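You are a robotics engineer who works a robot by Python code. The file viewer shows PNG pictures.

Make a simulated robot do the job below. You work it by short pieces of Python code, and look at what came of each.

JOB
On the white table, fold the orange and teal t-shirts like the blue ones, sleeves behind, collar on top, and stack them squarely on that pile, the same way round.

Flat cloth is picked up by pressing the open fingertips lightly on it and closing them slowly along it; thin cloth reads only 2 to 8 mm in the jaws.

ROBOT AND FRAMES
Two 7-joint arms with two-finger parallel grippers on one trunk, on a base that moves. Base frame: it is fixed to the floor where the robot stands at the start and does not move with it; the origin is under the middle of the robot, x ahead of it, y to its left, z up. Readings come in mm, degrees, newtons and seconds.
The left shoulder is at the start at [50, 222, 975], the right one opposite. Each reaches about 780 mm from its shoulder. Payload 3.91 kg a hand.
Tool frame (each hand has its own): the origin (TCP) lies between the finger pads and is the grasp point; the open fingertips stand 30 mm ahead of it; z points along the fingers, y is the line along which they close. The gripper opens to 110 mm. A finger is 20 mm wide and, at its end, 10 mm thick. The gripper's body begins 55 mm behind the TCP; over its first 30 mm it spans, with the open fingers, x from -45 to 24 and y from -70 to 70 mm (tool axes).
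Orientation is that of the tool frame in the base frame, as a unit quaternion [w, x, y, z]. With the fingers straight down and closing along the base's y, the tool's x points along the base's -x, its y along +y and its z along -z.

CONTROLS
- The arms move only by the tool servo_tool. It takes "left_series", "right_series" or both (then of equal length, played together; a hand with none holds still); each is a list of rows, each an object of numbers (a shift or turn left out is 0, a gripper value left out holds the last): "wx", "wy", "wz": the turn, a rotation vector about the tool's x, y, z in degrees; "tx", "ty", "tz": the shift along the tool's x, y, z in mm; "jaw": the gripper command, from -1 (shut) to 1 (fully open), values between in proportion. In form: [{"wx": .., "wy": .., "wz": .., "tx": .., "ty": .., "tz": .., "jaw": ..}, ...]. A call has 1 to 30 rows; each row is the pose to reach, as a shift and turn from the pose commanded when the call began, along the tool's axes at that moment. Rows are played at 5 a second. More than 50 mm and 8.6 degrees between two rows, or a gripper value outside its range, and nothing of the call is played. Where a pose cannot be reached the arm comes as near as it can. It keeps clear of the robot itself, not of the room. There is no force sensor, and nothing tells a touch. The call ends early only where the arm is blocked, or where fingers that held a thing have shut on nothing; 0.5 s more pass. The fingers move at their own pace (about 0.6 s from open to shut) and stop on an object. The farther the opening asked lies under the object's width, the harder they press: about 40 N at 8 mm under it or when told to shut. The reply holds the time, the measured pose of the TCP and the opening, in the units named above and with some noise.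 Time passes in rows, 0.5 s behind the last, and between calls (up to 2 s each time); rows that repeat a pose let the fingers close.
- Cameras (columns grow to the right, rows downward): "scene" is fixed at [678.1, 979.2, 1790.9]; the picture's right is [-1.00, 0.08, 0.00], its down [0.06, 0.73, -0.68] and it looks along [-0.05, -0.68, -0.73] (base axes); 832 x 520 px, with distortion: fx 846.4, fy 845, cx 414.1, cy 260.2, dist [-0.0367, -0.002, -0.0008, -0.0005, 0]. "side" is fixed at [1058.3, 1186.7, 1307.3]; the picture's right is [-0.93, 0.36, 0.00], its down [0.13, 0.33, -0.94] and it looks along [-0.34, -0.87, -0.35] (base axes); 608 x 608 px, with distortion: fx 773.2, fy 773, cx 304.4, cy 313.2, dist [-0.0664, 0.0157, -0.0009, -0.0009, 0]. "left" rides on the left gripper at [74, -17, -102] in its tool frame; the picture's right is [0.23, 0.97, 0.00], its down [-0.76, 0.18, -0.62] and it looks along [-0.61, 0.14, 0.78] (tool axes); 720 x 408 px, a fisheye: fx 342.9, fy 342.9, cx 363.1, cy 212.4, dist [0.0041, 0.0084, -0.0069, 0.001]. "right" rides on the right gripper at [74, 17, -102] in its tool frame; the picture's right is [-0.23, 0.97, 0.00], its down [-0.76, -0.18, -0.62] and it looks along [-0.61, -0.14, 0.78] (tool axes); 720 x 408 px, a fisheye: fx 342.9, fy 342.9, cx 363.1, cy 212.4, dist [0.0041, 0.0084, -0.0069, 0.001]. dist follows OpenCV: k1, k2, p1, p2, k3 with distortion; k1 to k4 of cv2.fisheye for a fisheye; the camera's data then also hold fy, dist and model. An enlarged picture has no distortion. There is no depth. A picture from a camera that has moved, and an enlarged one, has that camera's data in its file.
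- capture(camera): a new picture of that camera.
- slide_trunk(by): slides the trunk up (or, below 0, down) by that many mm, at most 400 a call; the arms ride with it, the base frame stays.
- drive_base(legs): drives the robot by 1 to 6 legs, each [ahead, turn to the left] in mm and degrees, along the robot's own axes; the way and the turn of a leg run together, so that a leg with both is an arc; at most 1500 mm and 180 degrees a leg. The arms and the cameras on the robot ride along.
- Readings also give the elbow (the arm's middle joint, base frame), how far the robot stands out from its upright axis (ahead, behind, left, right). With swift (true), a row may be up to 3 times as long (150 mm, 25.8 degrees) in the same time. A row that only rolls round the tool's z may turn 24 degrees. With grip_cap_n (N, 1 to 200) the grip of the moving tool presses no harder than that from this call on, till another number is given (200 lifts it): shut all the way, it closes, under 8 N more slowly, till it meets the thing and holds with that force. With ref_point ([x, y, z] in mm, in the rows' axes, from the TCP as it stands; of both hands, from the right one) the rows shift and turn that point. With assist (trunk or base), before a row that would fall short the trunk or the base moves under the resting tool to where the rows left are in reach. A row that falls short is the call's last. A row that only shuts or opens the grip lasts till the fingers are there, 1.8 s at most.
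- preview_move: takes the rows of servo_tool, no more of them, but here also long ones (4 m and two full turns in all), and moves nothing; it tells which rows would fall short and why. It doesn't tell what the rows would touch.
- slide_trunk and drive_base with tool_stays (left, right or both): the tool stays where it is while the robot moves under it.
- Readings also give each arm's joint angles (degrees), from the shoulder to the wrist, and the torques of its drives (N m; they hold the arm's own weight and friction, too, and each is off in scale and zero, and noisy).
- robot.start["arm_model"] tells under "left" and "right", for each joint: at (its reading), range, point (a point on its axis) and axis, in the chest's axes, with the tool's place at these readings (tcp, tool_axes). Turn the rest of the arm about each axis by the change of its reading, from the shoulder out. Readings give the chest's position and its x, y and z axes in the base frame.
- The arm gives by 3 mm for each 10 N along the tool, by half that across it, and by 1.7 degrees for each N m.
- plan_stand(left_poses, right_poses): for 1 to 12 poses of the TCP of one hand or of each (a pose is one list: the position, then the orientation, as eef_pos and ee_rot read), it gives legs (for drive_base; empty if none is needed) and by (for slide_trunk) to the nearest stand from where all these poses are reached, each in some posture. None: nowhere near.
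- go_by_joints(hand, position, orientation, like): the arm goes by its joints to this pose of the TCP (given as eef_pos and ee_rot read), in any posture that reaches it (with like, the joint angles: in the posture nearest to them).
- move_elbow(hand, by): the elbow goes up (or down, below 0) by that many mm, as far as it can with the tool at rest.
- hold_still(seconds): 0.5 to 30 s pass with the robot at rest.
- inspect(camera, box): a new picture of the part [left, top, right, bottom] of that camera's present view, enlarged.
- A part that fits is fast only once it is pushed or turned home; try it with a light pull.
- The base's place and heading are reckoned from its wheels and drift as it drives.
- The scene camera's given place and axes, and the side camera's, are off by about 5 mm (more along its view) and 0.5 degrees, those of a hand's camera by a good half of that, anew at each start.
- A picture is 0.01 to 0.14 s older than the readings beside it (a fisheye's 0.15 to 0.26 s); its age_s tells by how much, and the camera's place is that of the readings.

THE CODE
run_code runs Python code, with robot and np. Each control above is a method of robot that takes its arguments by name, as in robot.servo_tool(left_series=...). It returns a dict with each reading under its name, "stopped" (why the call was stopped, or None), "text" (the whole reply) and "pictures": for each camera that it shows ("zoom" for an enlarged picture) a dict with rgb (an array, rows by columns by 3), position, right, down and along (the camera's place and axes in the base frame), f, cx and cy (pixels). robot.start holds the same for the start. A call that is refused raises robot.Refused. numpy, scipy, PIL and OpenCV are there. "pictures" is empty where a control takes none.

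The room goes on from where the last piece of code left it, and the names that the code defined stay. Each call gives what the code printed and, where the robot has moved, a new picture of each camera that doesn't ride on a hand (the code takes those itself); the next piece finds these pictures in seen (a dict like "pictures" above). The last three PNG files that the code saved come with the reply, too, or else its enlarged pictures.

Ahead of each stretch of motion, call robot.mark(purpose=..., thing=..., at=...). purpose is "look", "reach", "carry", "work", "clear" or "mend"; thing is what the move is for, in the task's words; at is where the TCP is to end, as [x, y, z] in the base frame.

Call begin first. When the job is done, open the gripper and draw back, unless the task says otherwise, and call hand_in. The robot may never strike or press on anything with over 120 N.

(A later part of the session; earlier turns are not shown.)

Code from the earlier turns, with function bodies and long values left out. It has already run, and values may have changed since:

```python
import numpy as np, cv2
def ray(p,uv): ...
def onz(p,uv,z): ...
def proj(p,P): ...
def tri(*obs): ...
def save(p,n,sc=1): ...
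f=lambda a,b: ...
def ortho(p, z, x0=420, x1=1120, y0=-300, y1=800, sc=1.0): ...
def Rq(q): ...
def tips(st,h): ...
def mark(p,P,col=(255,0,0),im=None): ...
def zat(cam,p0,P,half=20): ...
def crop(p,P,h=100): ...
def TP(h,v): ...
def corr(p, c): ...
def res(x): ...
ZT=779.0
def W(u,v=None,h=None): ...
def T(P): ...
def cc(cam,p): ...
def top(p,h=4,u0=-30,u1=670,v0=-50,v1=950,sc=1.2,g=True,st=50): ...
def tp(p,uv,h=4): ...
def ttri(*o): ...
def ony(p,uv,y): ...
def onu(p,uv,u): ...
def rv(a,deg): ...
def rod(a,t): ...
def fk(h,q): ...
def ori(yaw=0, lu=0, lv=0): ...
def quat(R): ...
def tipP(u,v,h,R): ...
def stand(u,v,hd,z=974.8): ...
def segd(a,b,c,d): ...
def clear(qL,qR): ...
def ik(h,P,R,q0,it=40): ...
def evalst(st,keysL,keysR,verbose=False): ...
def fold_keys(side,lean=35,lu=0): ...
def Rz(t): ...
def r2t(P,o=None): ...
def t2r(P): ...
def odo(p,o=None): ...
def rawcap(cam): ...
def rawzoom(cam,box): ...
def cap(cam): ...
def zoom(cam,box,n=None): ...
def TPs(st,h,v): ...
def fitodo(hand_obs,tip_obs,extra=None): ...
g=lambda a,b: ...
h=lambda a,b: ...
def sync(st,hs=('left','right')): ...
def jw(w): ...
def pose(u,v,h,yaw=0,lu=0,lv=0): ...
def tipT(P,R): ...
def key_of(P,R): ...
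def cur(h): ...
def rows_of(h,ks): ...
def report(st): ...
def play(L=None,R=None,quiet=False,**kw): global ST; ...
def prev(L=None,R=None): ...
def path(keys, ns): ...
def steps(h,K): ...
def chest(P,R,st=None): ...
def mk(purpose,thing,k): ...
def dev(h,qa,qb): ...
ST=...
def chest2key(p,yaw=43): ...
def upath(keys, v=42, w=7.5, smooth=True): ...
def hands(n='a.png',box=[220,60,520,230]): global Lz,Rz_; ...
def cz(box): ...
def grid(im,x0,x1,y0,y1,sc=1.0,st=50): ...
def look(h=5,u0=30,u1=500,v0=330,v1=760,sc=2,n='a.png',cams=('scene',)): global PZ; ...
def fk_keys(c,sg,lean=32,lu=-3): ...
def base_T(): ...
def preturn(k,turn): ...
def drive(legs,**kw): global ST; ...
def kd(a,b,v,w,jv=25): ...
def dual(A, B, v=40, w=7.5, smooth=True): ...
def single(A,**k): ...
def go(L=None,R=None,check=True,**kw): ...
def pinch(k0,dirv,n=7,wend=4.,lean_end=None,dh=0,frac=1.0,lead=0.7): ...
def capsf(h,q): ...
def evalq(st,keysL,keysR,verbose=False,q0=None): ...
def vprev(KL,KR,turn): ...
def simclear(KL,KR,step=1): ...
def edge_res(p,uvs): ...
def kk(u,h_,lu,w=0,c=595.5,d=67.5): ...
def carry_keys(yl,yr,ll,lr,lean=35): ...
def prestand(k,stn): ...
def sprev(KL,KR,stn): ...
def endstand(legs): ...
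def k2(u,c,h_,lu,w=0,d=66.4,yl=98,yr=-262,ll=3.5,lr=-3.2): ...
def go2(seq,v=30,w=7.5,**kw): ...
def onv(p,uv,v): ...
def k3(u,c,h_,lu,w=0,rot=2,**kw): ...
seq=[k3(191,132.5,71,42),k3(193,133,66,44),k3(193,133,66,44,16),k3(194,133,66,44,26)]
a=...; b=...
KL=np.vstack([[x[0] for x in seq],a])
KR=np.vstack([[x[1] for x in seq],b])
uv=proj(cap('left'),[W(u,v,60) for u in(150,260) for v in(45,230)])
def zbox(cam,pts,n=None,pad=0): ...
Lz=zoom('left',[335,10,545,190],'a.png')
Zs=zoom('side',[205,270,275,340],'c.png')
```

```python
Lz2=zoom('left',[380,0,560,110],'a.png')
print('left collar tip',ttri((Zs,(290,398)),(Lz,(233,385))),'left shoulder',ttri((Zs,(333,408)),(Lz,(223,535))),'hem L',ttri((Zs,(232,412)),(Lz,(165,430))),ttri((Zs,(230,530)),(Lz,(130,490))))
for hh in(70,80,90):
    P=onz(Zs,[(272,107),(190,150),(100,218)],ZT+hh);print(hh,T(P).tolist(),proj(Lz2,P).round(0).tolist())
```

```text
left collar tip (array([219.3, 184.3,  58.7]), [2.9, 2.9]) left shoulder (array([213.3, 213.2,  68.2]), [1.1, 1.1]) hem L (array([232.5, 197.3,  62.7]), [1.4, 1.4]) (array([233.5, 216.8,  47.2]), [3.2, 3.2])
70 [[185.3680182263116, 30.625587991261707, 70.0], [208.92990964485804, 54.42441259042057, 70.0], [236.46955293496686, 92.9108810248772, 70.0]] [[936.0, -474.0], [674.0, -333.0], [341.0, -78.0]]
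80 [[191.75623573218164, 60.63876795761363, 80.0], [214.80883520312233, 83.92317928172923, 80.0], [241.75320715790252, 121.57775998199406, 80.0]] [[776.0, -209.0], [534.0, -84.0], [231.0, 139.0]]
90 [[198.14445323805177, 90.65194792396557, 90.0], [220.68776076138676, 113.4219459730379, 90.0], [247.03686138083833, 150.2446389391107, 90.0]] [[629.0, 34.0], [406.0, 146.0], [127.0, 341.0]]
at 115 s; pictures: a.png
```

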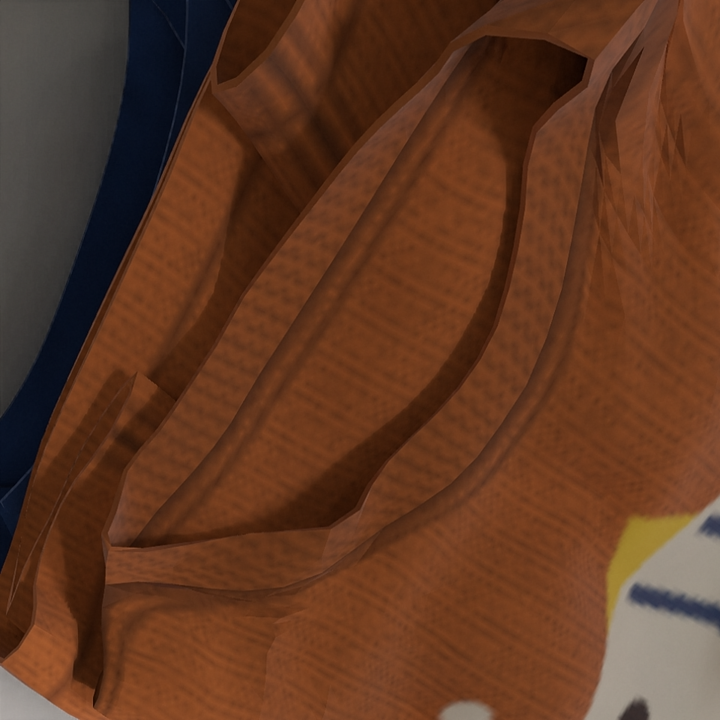

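```python
LA=[cur('left'),[265,290,160,60,0,2,50],[290,270,185,20,0,0,55],[295,250,190,0,0,0,55],[295,250,190,0,0,0,55]]
RA=[cur('right'),[215,58,125,-220,4,-1,24],[186,71,108,-180,0,0,16],[197,71,70,-180,0,0,16],[208,71,43,-180,0,0,16]]
KL,KR=dual(LA,RA,v=[35,35,20,12],w=8.2)
a=single([KR[-1],[212,71,75,-180,0,0,16],[235,60,125,-170,0,0,30]],v=[18,30])
KR=np.vstack([KR,[KR[-1]],a]);KL=np.vstack([KL,[KL[-1]]*(len(a)+1)])
print(len(KL),simclear(KL,KR,2))
mk('work','orange t-shirt',RA[-1])
if go(L=KL,R=KR):
    Zs=zoom('side',[190,240,350,380],'c.png');Lp=cap('left');Rp=cap('right');save(np.vstack([Lp['rgb'],Rp['rgb']]),'a.png',1.5)
```

```text
23 [(48, 187, 0), (81, 196, 0), (100, 199, 0), (100, 198, 0), (98, 195, 0), (95, 191, 0), (98, 187, 0), (97, 185, 0), (97, 185, 0), (94, 185, 0), (89, 185, 0), (92, 185, 0)]
left tip [295.1 249.8 189.4   0.    0.2  -0.1] w 54.4 err [ 0.3 -0.2 -0.6] q [114, 1, -86, 57, -71, 107, -119] tq [12.63, 1.54, 4.04, -1.86, 0.03, -0.05, 0.02]
right tip [ 235.2   59.6  125.2 -170.     0.1   -0.2] w 30.1 err [ 0.2 -0.5  0.2] q [127, 47, -110, 102, -64, 93, 40] tq [8.27, -2.86, 4.98, -3.64, -0.08, 0.03, 0.04]
t 119.5 chest [-178.2  282.5  196.1] stopped None
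at 120 s; pictures: scene, side, c.png, a.png
```

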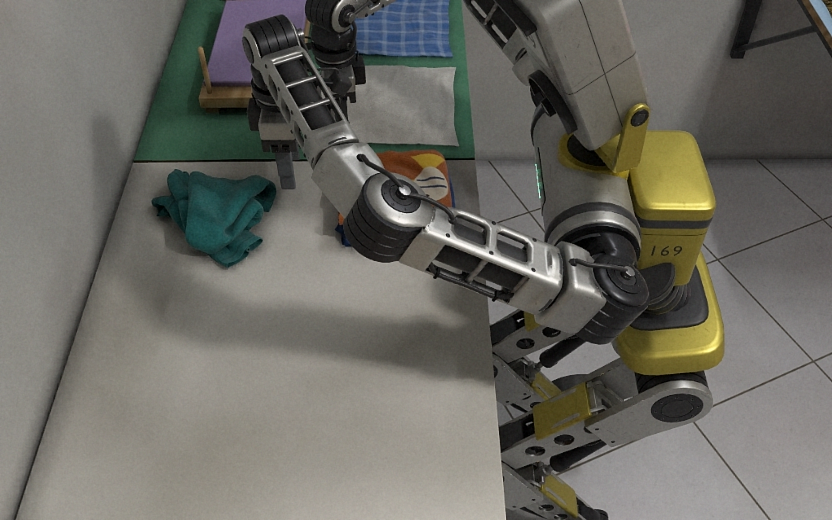

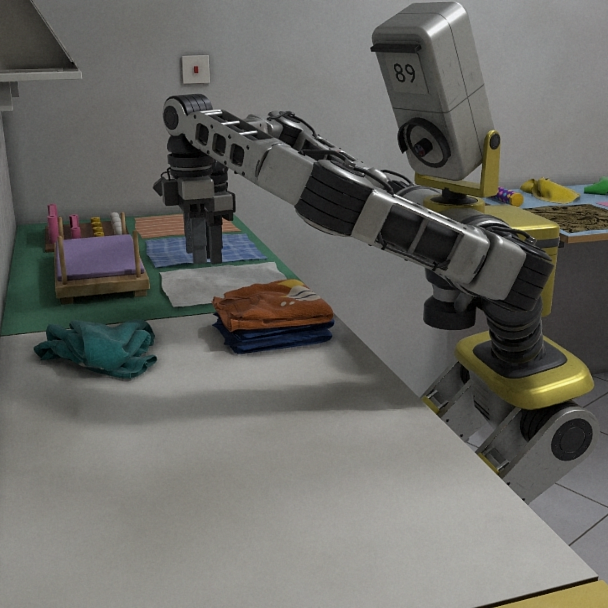

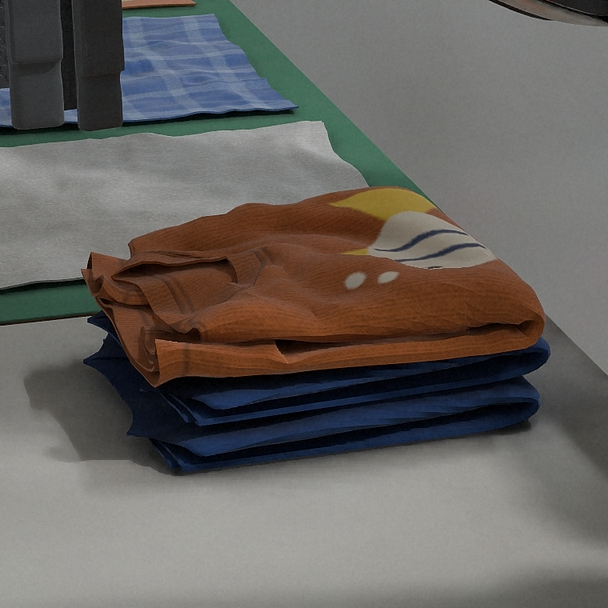

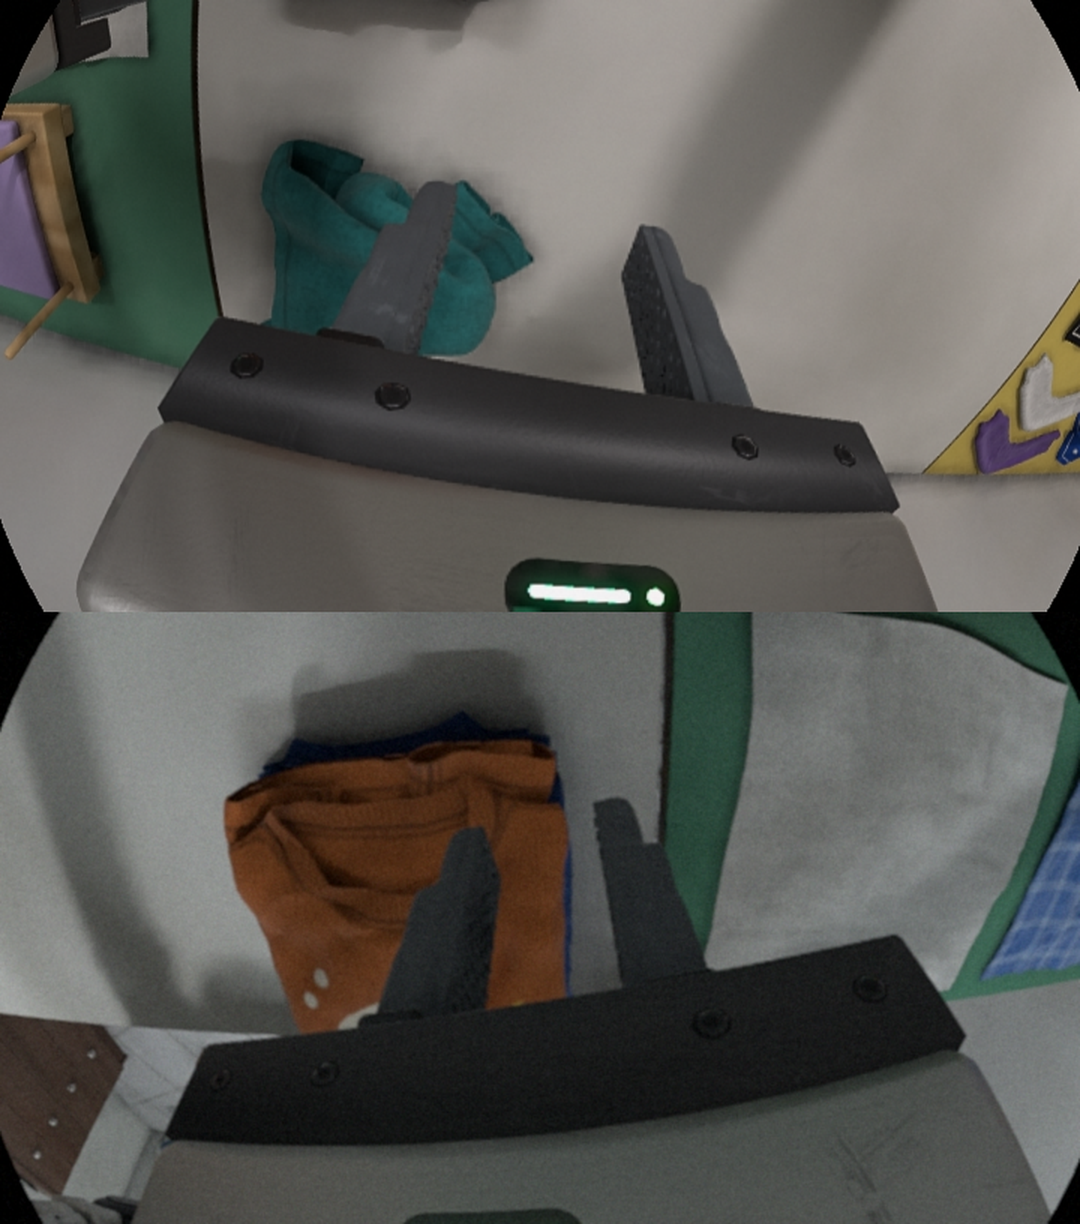

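```python
TL=zoom('left',[165,80,365,250],'a.png')
TC=zoom('scene',[145,160,285,275],'b.png')
TD=zoom('side',[28,295,168,395],'c.png')
def bright(p,n,g=0.6,sc=1.4):
    im=(255*(p['rgb']/255.)**g).astype(np.uint8)
    lab=cv2.cvtColor(im,cv2.COLOR_RGB2LAB);lab[...,0]=cv2.createCLAHE(3.0,(4,4)).apply(cv2.GaussianBlur(lab[...,0],(0,0),0.8));im=cv2.cvtColor(lab,cv2.COLOR_LAB2RGB)
    if n: save(im,n,sc)
    return im
bright(TL,'a.png');bright(TC,'b.png');bright(TD,'c.png',sc=1.6)
```

```text
at 120 s; pictures: a.png, b.png, c.png
```

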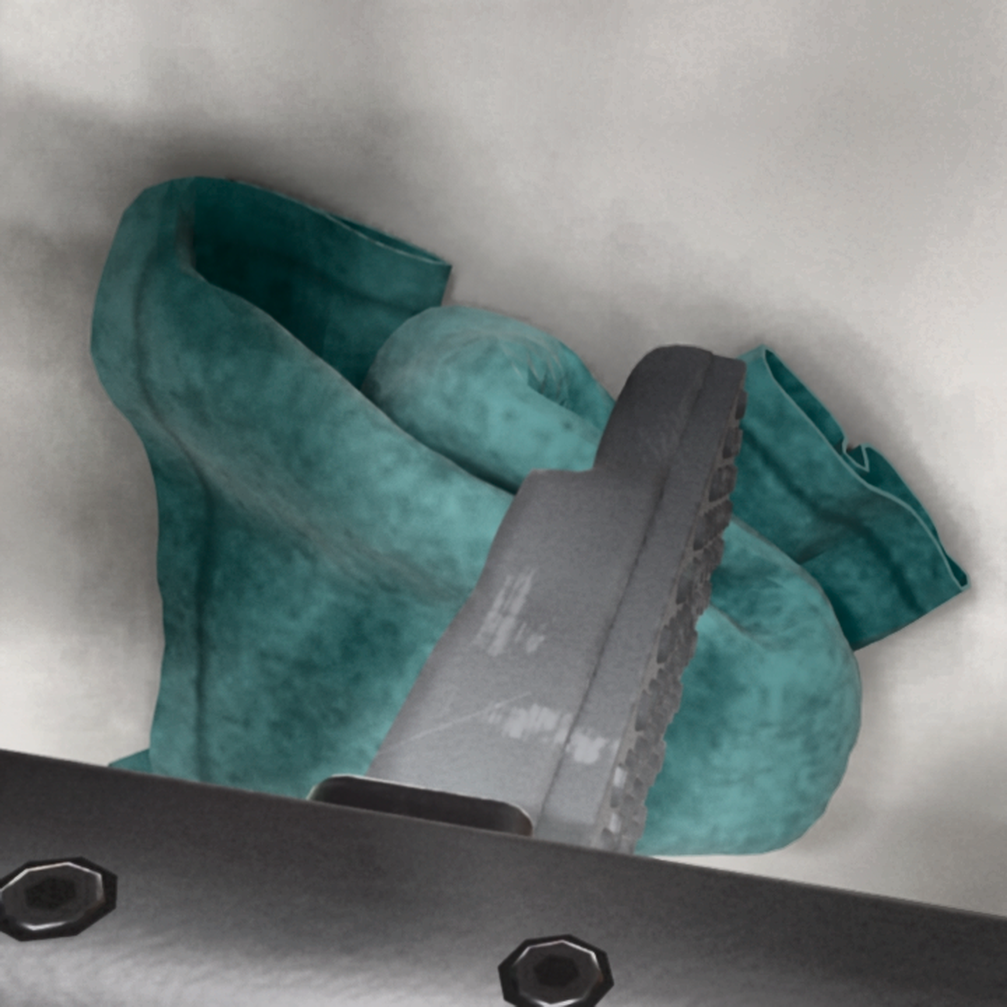

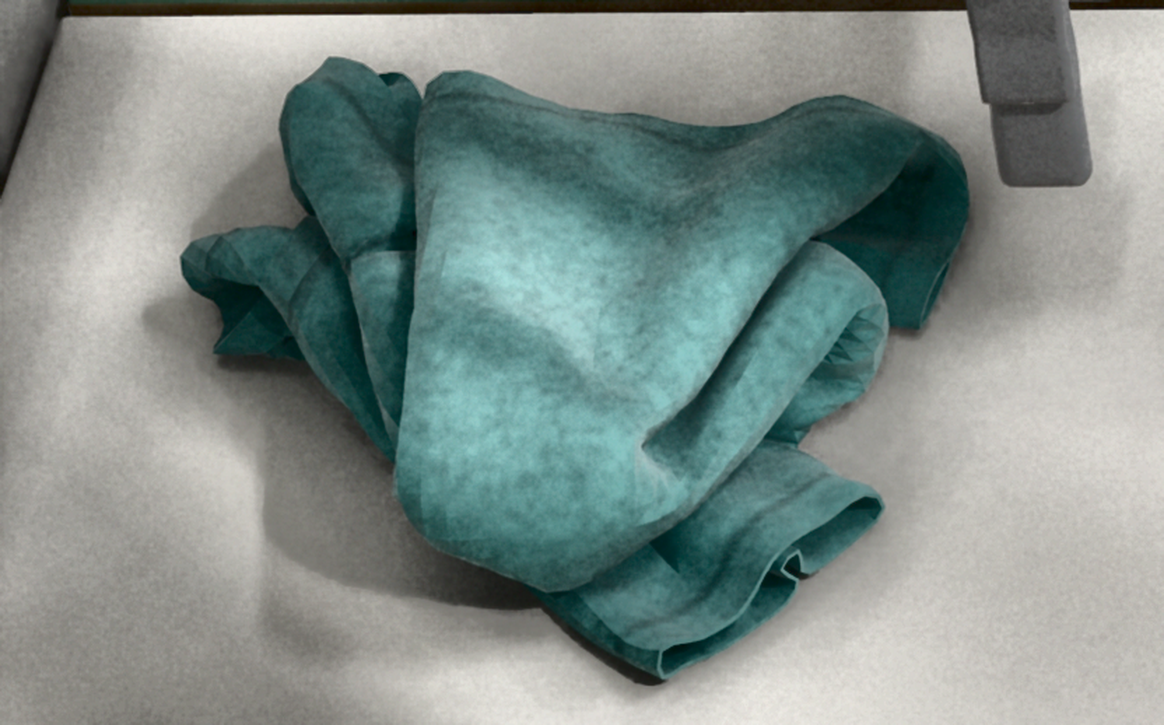

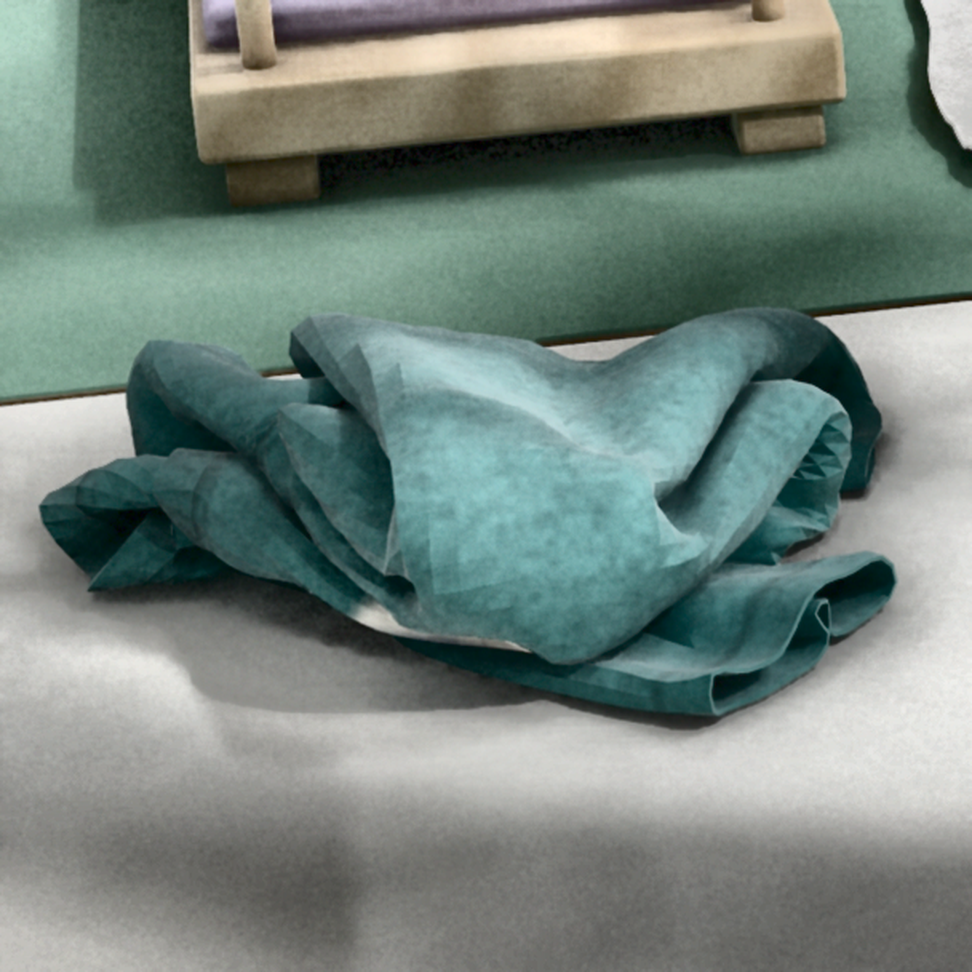

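```python
q=lambda x,y,s_=1.4:(x/s_,y/s_)
print('hem corner',ttri((TL,q(451,267)),(TC,q(921,328)),(TD,q(868,492,1.6))))
print('cuff a',ttri((TL,q(765,347)),(TC,q(884,505)),(TD,q(894,572,1.6))))
print('cuff b',ttri((TL,q(967,587)),(TC,q(664,679)),(TD,q(716,715,1.6))))
print('bump',ttri((TL,q(540,372)),(TC,q(858,320)),(TD,q(828,430,1.6))))
print('far corner',ttri((TC,q(352,257)),(TD,q(280,408,1.6))),'collar tip',ttri((TC,q(214,352)),(TD,q(88,590,1.6))))
save(np.hstack([top(TL,h=4,u0=330,u1=480,v0=20,v1=200,sc=4,st=10),top(TC,h=4,u0=330,u1=480,v0=20,v1=200,sc=4,st=10)]),'a.png')
```

```text
hem corner (array([363.1, 138.5,   4.5]), [0.8, 1.4, 1.0])
cuff a (array([363.9, 210.4,  11. ]), [0.6, 0.5, 1.0])
cuff b (array([414.6, 269.7,   8.2]), [2.4, 1.5, 1.7])
bump (array([372.7, 164.3,  32.1]), [2.1, 1.5, 1.4])
far corner (array([504.2, 157.4,  51.7]), [0.3, 0.3]) collar tip (array([554.3, 143.9,   4.4]), [0.0, 0.0])
at 120 s; pictures: a.png
```

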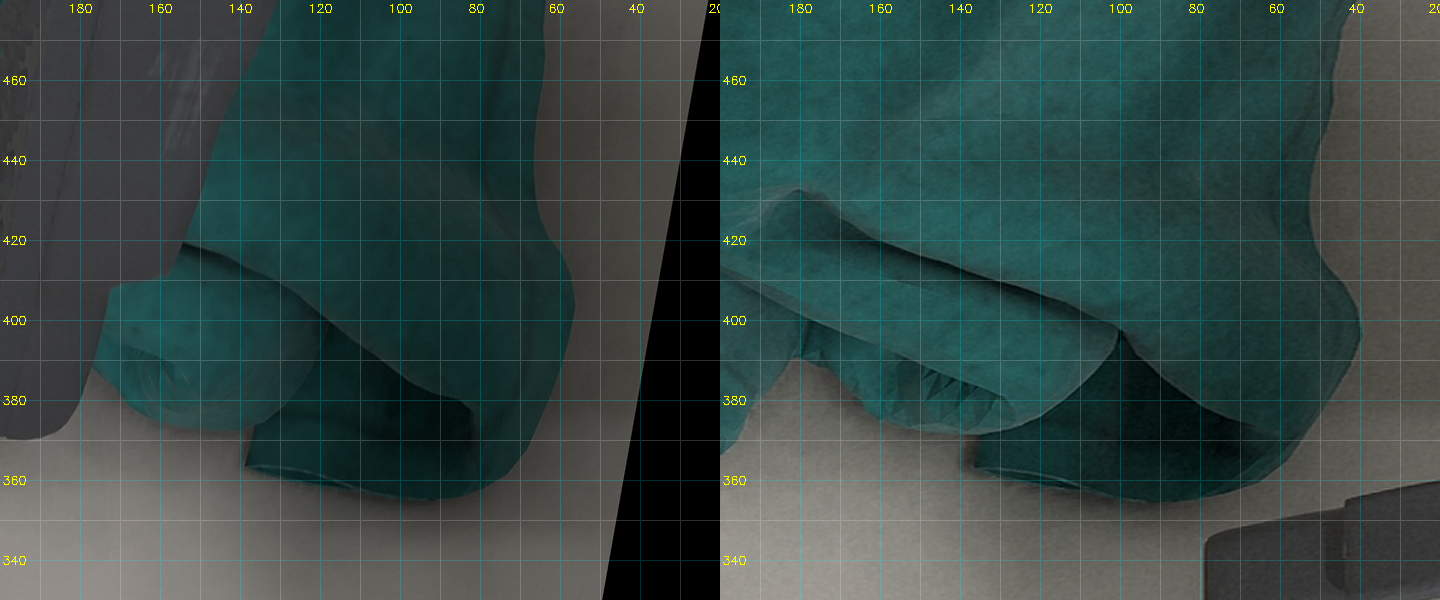

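```python
pre=np.array([335,115,17,-270,-25,0,42.])
LA=[cur('left'),[270,340,190,10,0,0,55],[250,390,190,20,0,0,55],[250,390,190,20,0,0,55]]
RA=[cur('right'),[290,85,120,-230,-10,0,38],[315,112,60,-268,-24,0,42],pre]
KL,KR=dual(LA,RA,v=[35,35,18],w=8.2)
print(len(KL),simclear(KL,KR,2))
mk('reach','teal t-shirt',[367,115,14,-270,-25,0])
if go(L=KL,R=KR):
    Rz_=zoom('right',[150,20,530,260]);bright(Rz_,'a.png',sc=1.2);Zs=zoom('side',[90,290,200,390]);bright(Zs,'c.png');Zc=zoom('scene',[210,150,330,250]);bright(Zc,'b.png',sc=1)
```

```text
16 [(94, 188, 0), (104, 193, 0), (121, 198, 0), (141, 203, 0), (155, 207, 0), (165, 210, 0), (175, 204, 0), (179, 207, 0)]
left tip [250.3 389.9 189.7  19.8  -0.2  -0.2] w 54.4 err [ 0.2 -0.1 -0.3] q [120, 30, -91, 90, -64, 104, -96] tq [10.63, -0.96, 4.75, -2.38, 0.03, -0.07, 0.03]
right tip [335.5 115.7  17.3  90.4 -25.   -0.1] w 42.2 err [0.5 0.7 0.3] q [119, 36, -123, 107, -96, 59, 160] tq [9.1, -1.23, 5.01, -3.61, -0.19, -0.01, -0.09]
t 123.1 chest [-178.1  282.5  195.8] stopped None
at 123 s; pictures: scene, side, a.png, c.png, b.png
```

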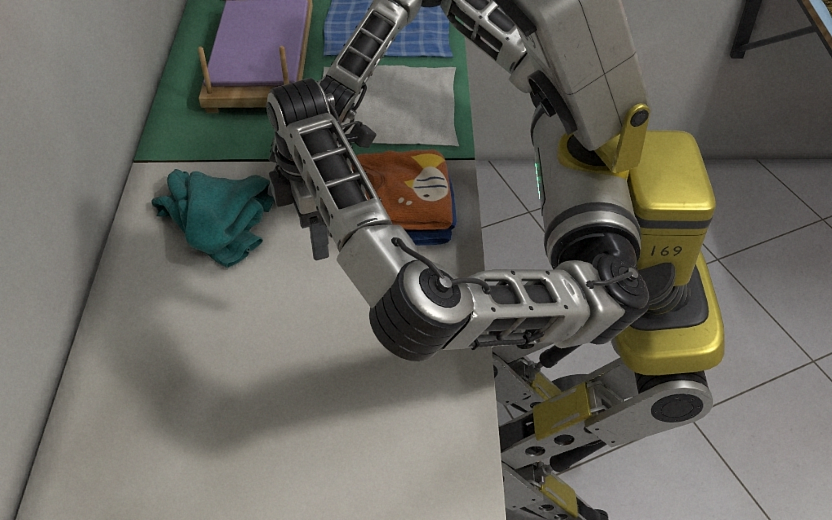

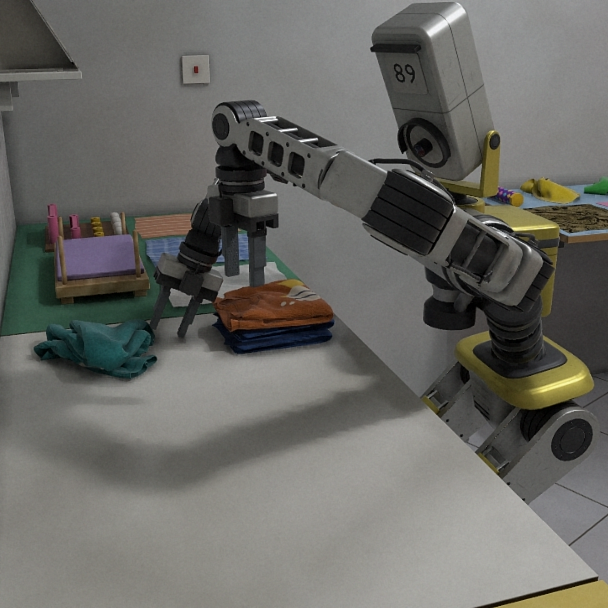

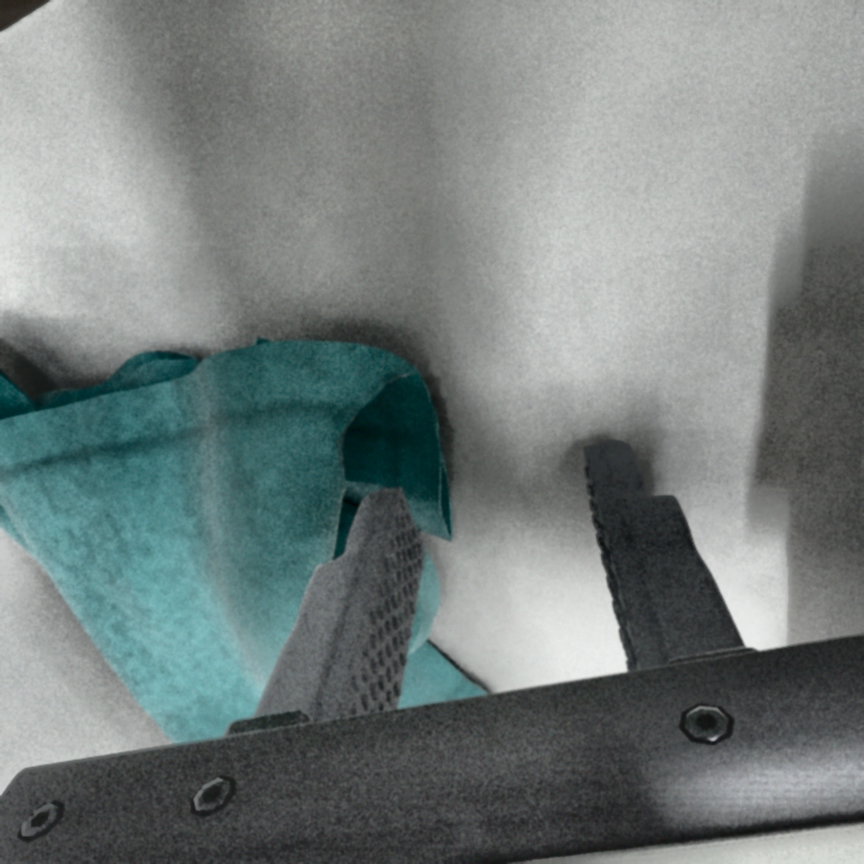

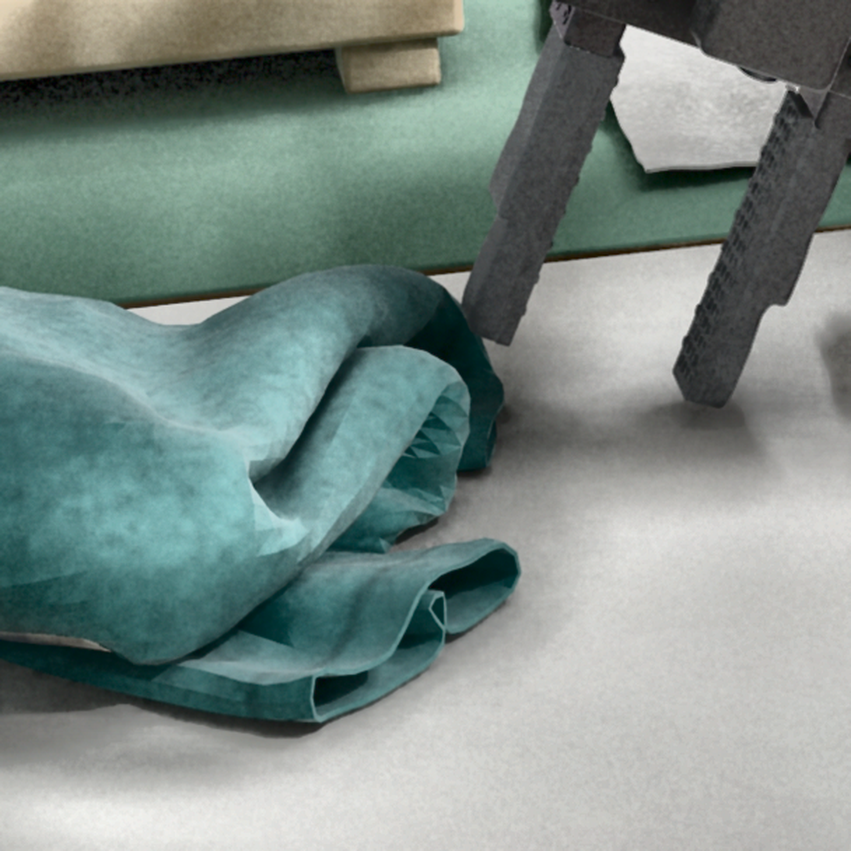

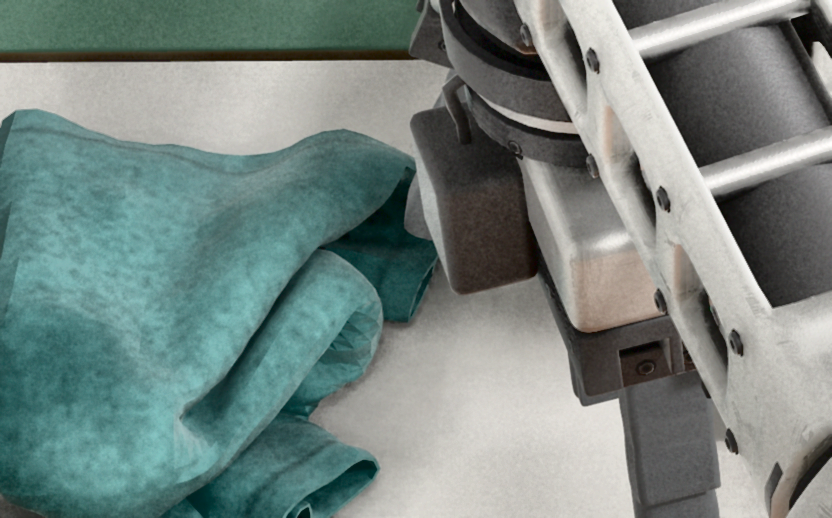

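```python
print(tp(Rz_,(375,451),4.5))
kR=np.array([365,114,0.8,-270,-4,0,36.])
K=single([cur('right'),[353,114,14,-270,-19,0,38],[364,114,8,-270,-9,0,36],kR],v=[12,10,8],w=5)
mk('reach','teal t-shirt',kR)
if go(R=K):
    Rz0=zoom('right',[230,50,510,230])
    pR=pinch(kR,(1,0),6,wend=4,lean_end=(-2,0),dh=-0.5,frac=0.3)
    mk('work','teal t-shirt',pR[-1]);go(R=pR)
    Rz_=zoom('right',[230,50,510,230]);save(np.hstack([bright(Rz0,None),bright(Rz_,None)]),'a.png');Zs=zoom('side',[90,290,200,390]);bright(Zs,'c.png')
```

```text
[[361.4 136.    4.5]]
left tip [249.8 390.  190.1  19.8  -0.2  -0.2] w 54.4 err [-0.3 -0.1  0.1] q [120, 30, -91, 90, -64, 104, -96] tq [10.61, -1.05, 4.76, -2.3, 0.01, -0.12, 0.03]
right tip [365.5 114.8   3.4  90.2  -4.1  -0.2] w 35.2 err [0.5 0.7 2.6] q [109, 26, -117, 75, -71, 74, 132] tq [9.92, -1.29, 3.55, -2.29, 0.15, -0.12, 0.0]
t 124.5 chest [-178.5  282.7  195.9] stopped None
left tip [249.7 390.1 190.   19.8  -0.2  -0.2] w 54.4 err [-0.4  0.   0. ] q [120, 30, -91, 90, -64, 104, -96] tq [11.06, -1.3, 4.92, -2.59, 0.0, -0.08, 0.03]
right tip [370.1 114.4   4.   90.4  -2.1  -0.2] w 2.9 err [0.3 0.3 3.7] q [108, 24, -116, 71, -69, 77, 129] tq [8.92, -1.07, 2.49, -2.92, 0.01, 0.02, -0.07]
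t 136.3 chest [-178.6  282.7  195.8] stopped None
at 136 s; pictures: scene, side, a.png, c.png
```

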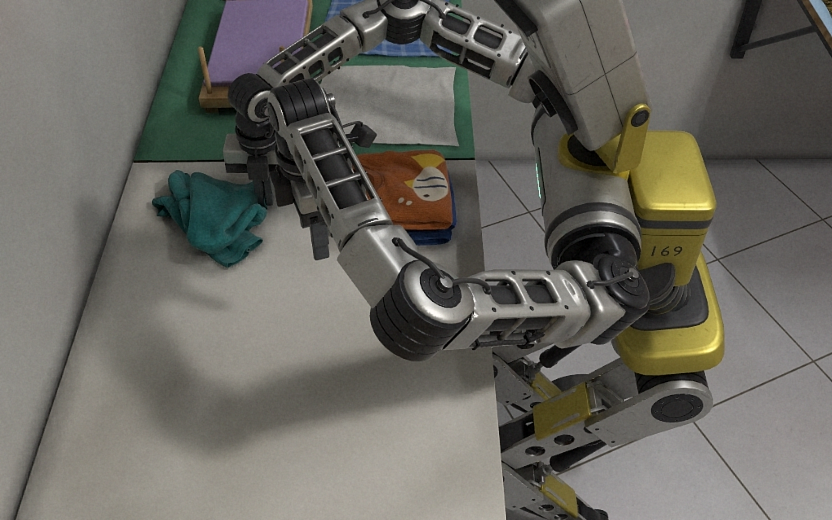

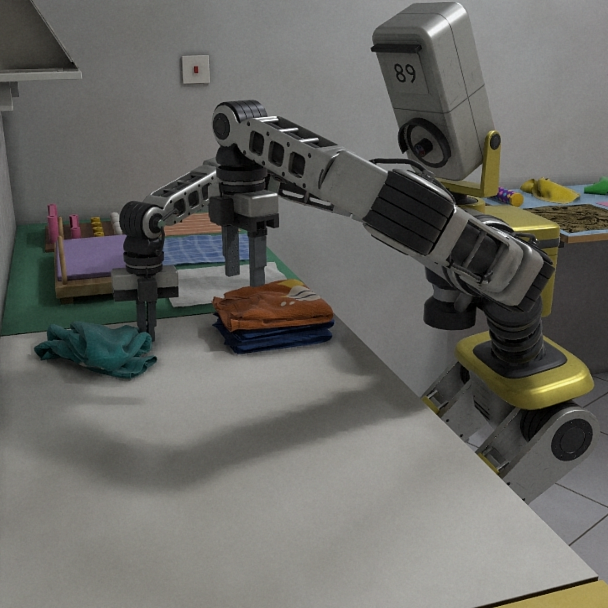

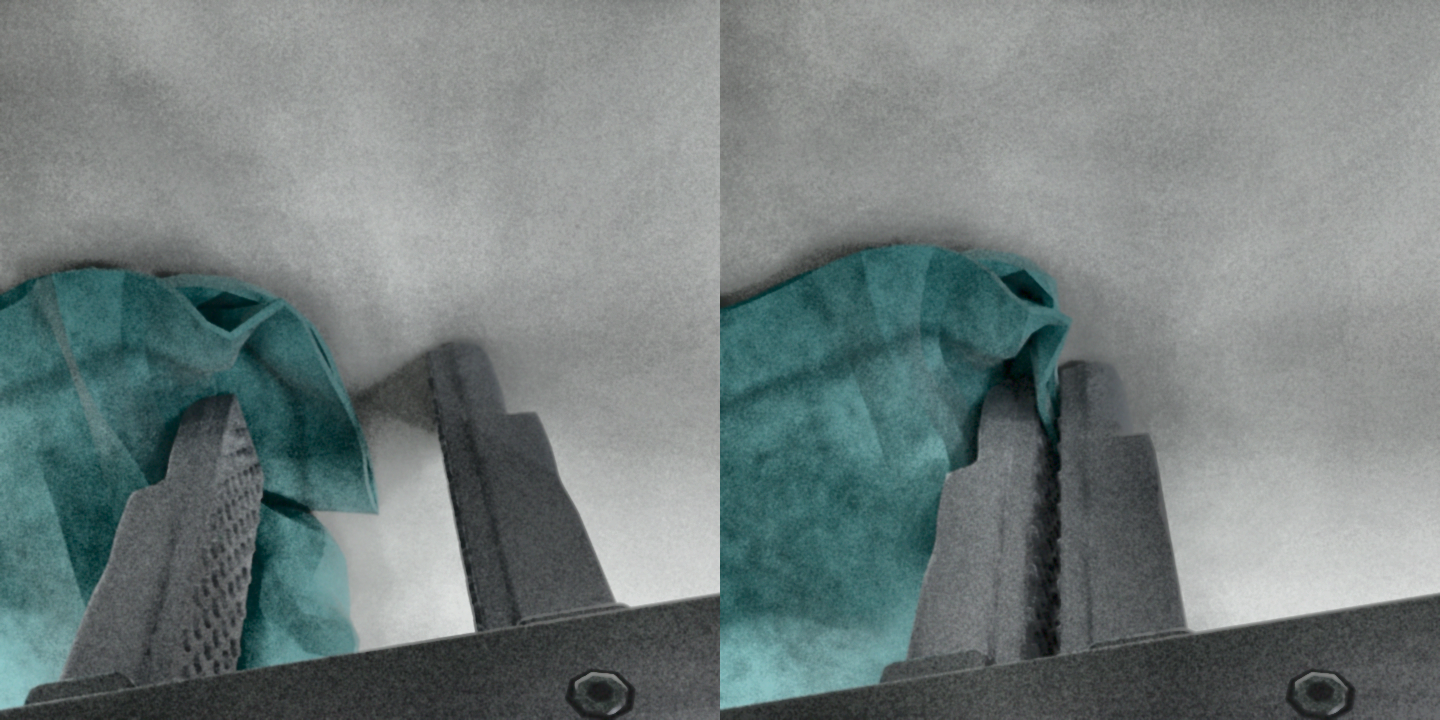

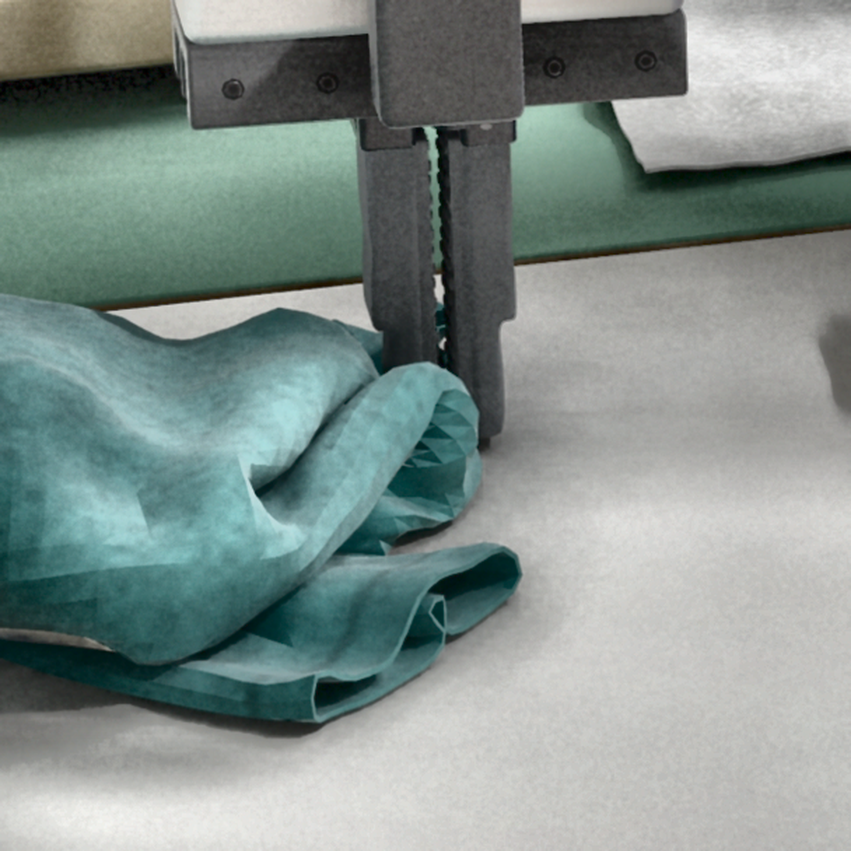

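```python
def trunk(by,**kw):
    global ST
    ST=robot.slide_trunk(by=float(by),**kw);print(ST['stopped'],ST['trunk travel left (down, up)']);sync(ST);report(ST)
LA=[cur('left'),[235,450,180,25,0,0,60],[200,560,150,35,-5,10,70],[170,620,110,45,-10,20,80]]
RA=[cur('right'),[362,120,70,-262,-5,0,0],[352,200,220,-190,-20,0,0],[335,330,290,-100,-35,-10,0]]
KL,KR=dual(LA,RA,v=[22,30,30],w=8.2)
print(len(KL),simclear(KL,KR,3))
mk('carry','teal t-shirt',[335,330,500,-100,-35,-10])
if go(L=KL,R=KR):
    trunk(210)
    Zs=zoom('side',[60,30,380,450]);bright(Zs,'c.png',sc=1.6);Lp=cap('left');Rp=cap('right');save(np.vstack([Lp['rgb'],Rp['rgb']]),'a.png',1.5)
```

```text
25 [(206, 210, 0), (242, 211, 0), (273, 209, 0), (282, 204, 0), (281, 199, 0), (282, 196, 0), (288, 195, 0), (289, 193, 0), (285, 190, 0)]
left tip [169.9 620.1 110.2  45.3  -9.9  20.1] w 78.4 err [0.  0.2 0.2] q [116, 93, -90, 117, -66, 94, -104] tq [4.01, -5.39, 4.92, -1.05, 0.19, -0.32, -0.02]
right tip [335.3 330.  289.7 -99.9 -35.1 -10. ] w 2.9 err [ 0.3  0.  -0.3] q [129, 6, -91, 72, -82, 82, -12] tq [8.73, 1.53, 3.87, -5.68, -0.42, -0.37, -0.05]
t 141.8 chest [-178.2  282.4  196.3] stopped None
None [-427.0, 56.0]
left tip [169.9 620.2 319.2  45.1  -9.8  20. ] w 78.4 err [0. 0. 0.] q [120, 93, -95, 117, -66, 94, -104] tq [4.88, -6.17, 5.17, -1.24, 0.31, -0.27, 0.06]
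right tip [ 335.3  329.9  499.2 -100.1  -35.1   -9.9] w 2.9 err [0. 0. 0.] q [129, 6, -91, 72, -82, 81, -12] tq [9.78, 1.51, 4.45, -5.44, -0.32, -0.3, -0.05]
t 144.9 chest [-178.1  282.5  405.5] stopped None
at 146 s; pictures: scene, side, c.png, a.png
```

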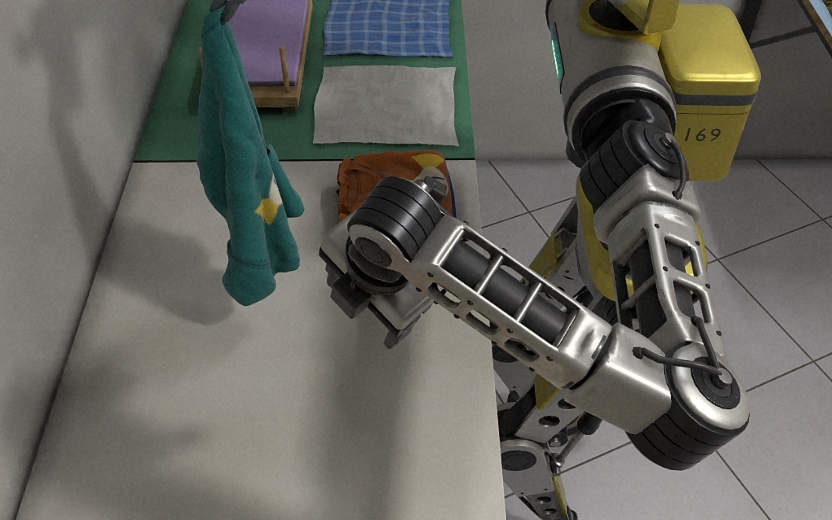

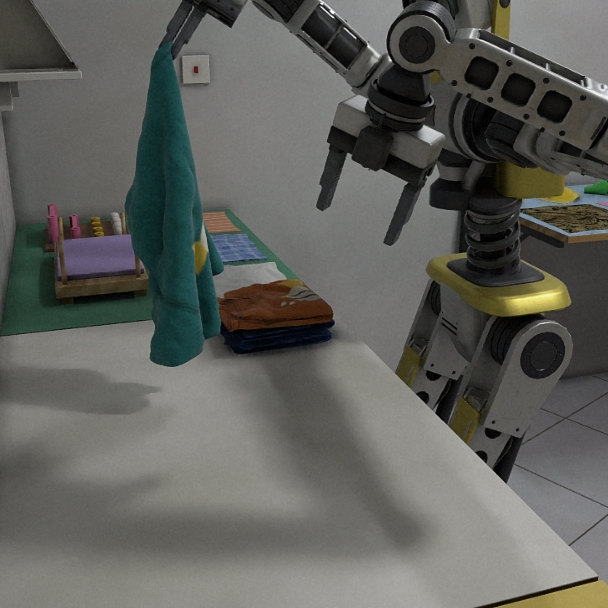

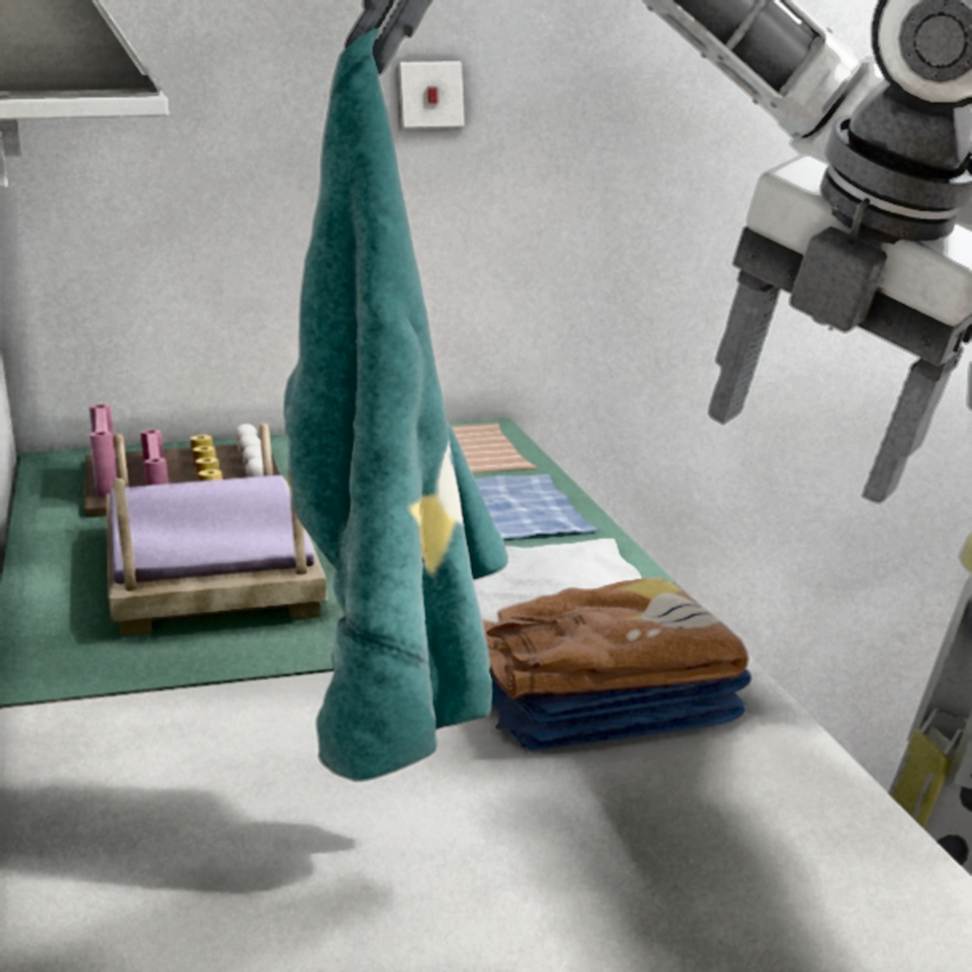

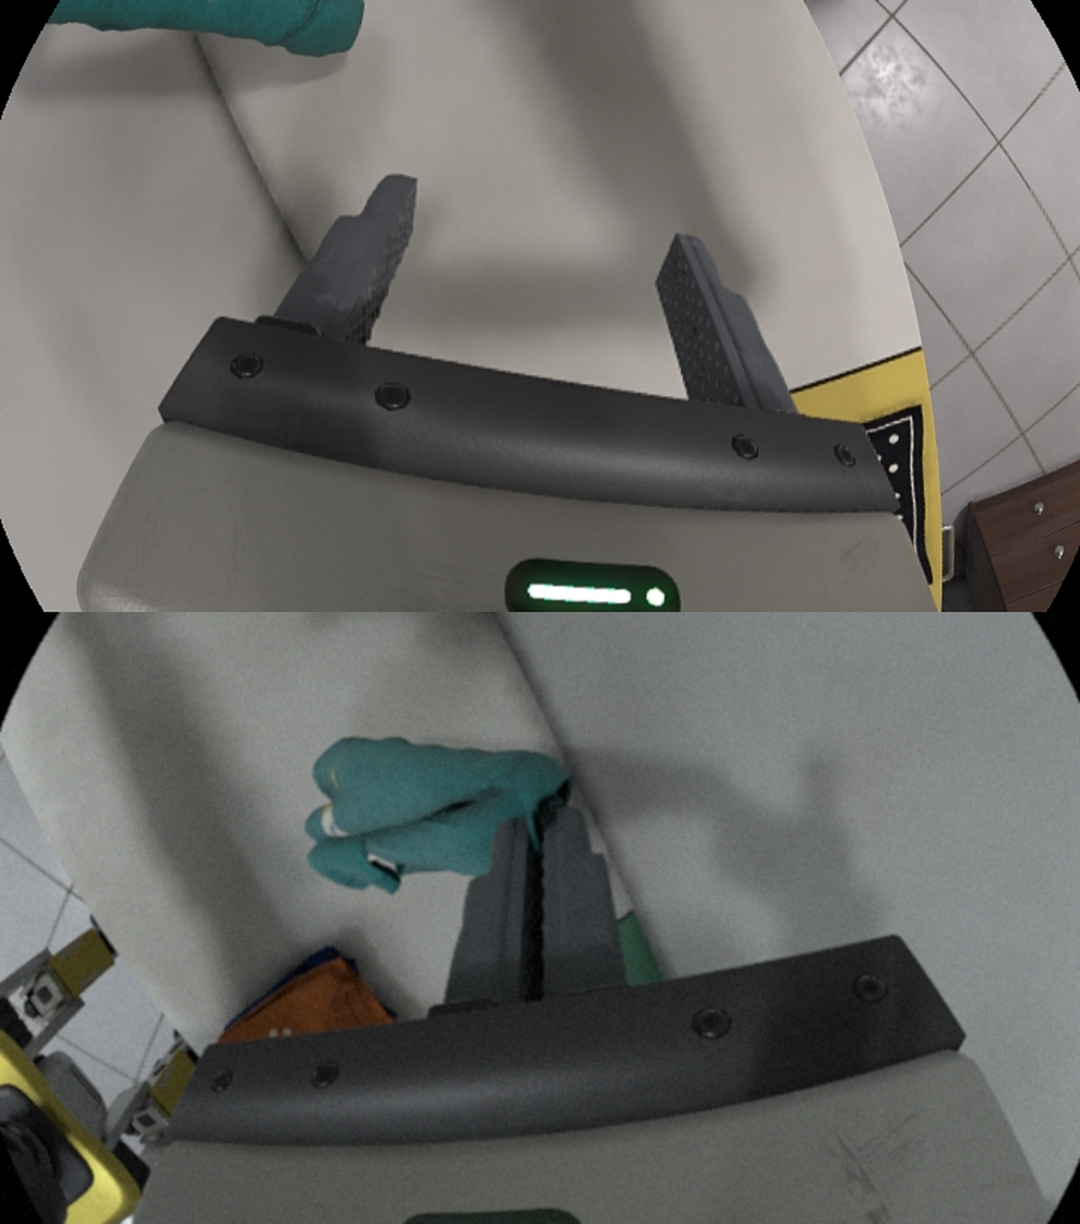

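```python
Zc=zoom('scene',[150,0,340,320]);im=bright(Zc,None);save(im[:,200:640],'a.png',2)
Zs=zoom('side',[100,130,250,380]);bright(Zs,'c.png',sc=1.6)
Rz_=zoom('right',[195,60,405,210]);bright(Rz_,'b.png',sc=1.3)
```

```text
at 147 s; pictures: a.png, c.png, b.png
```

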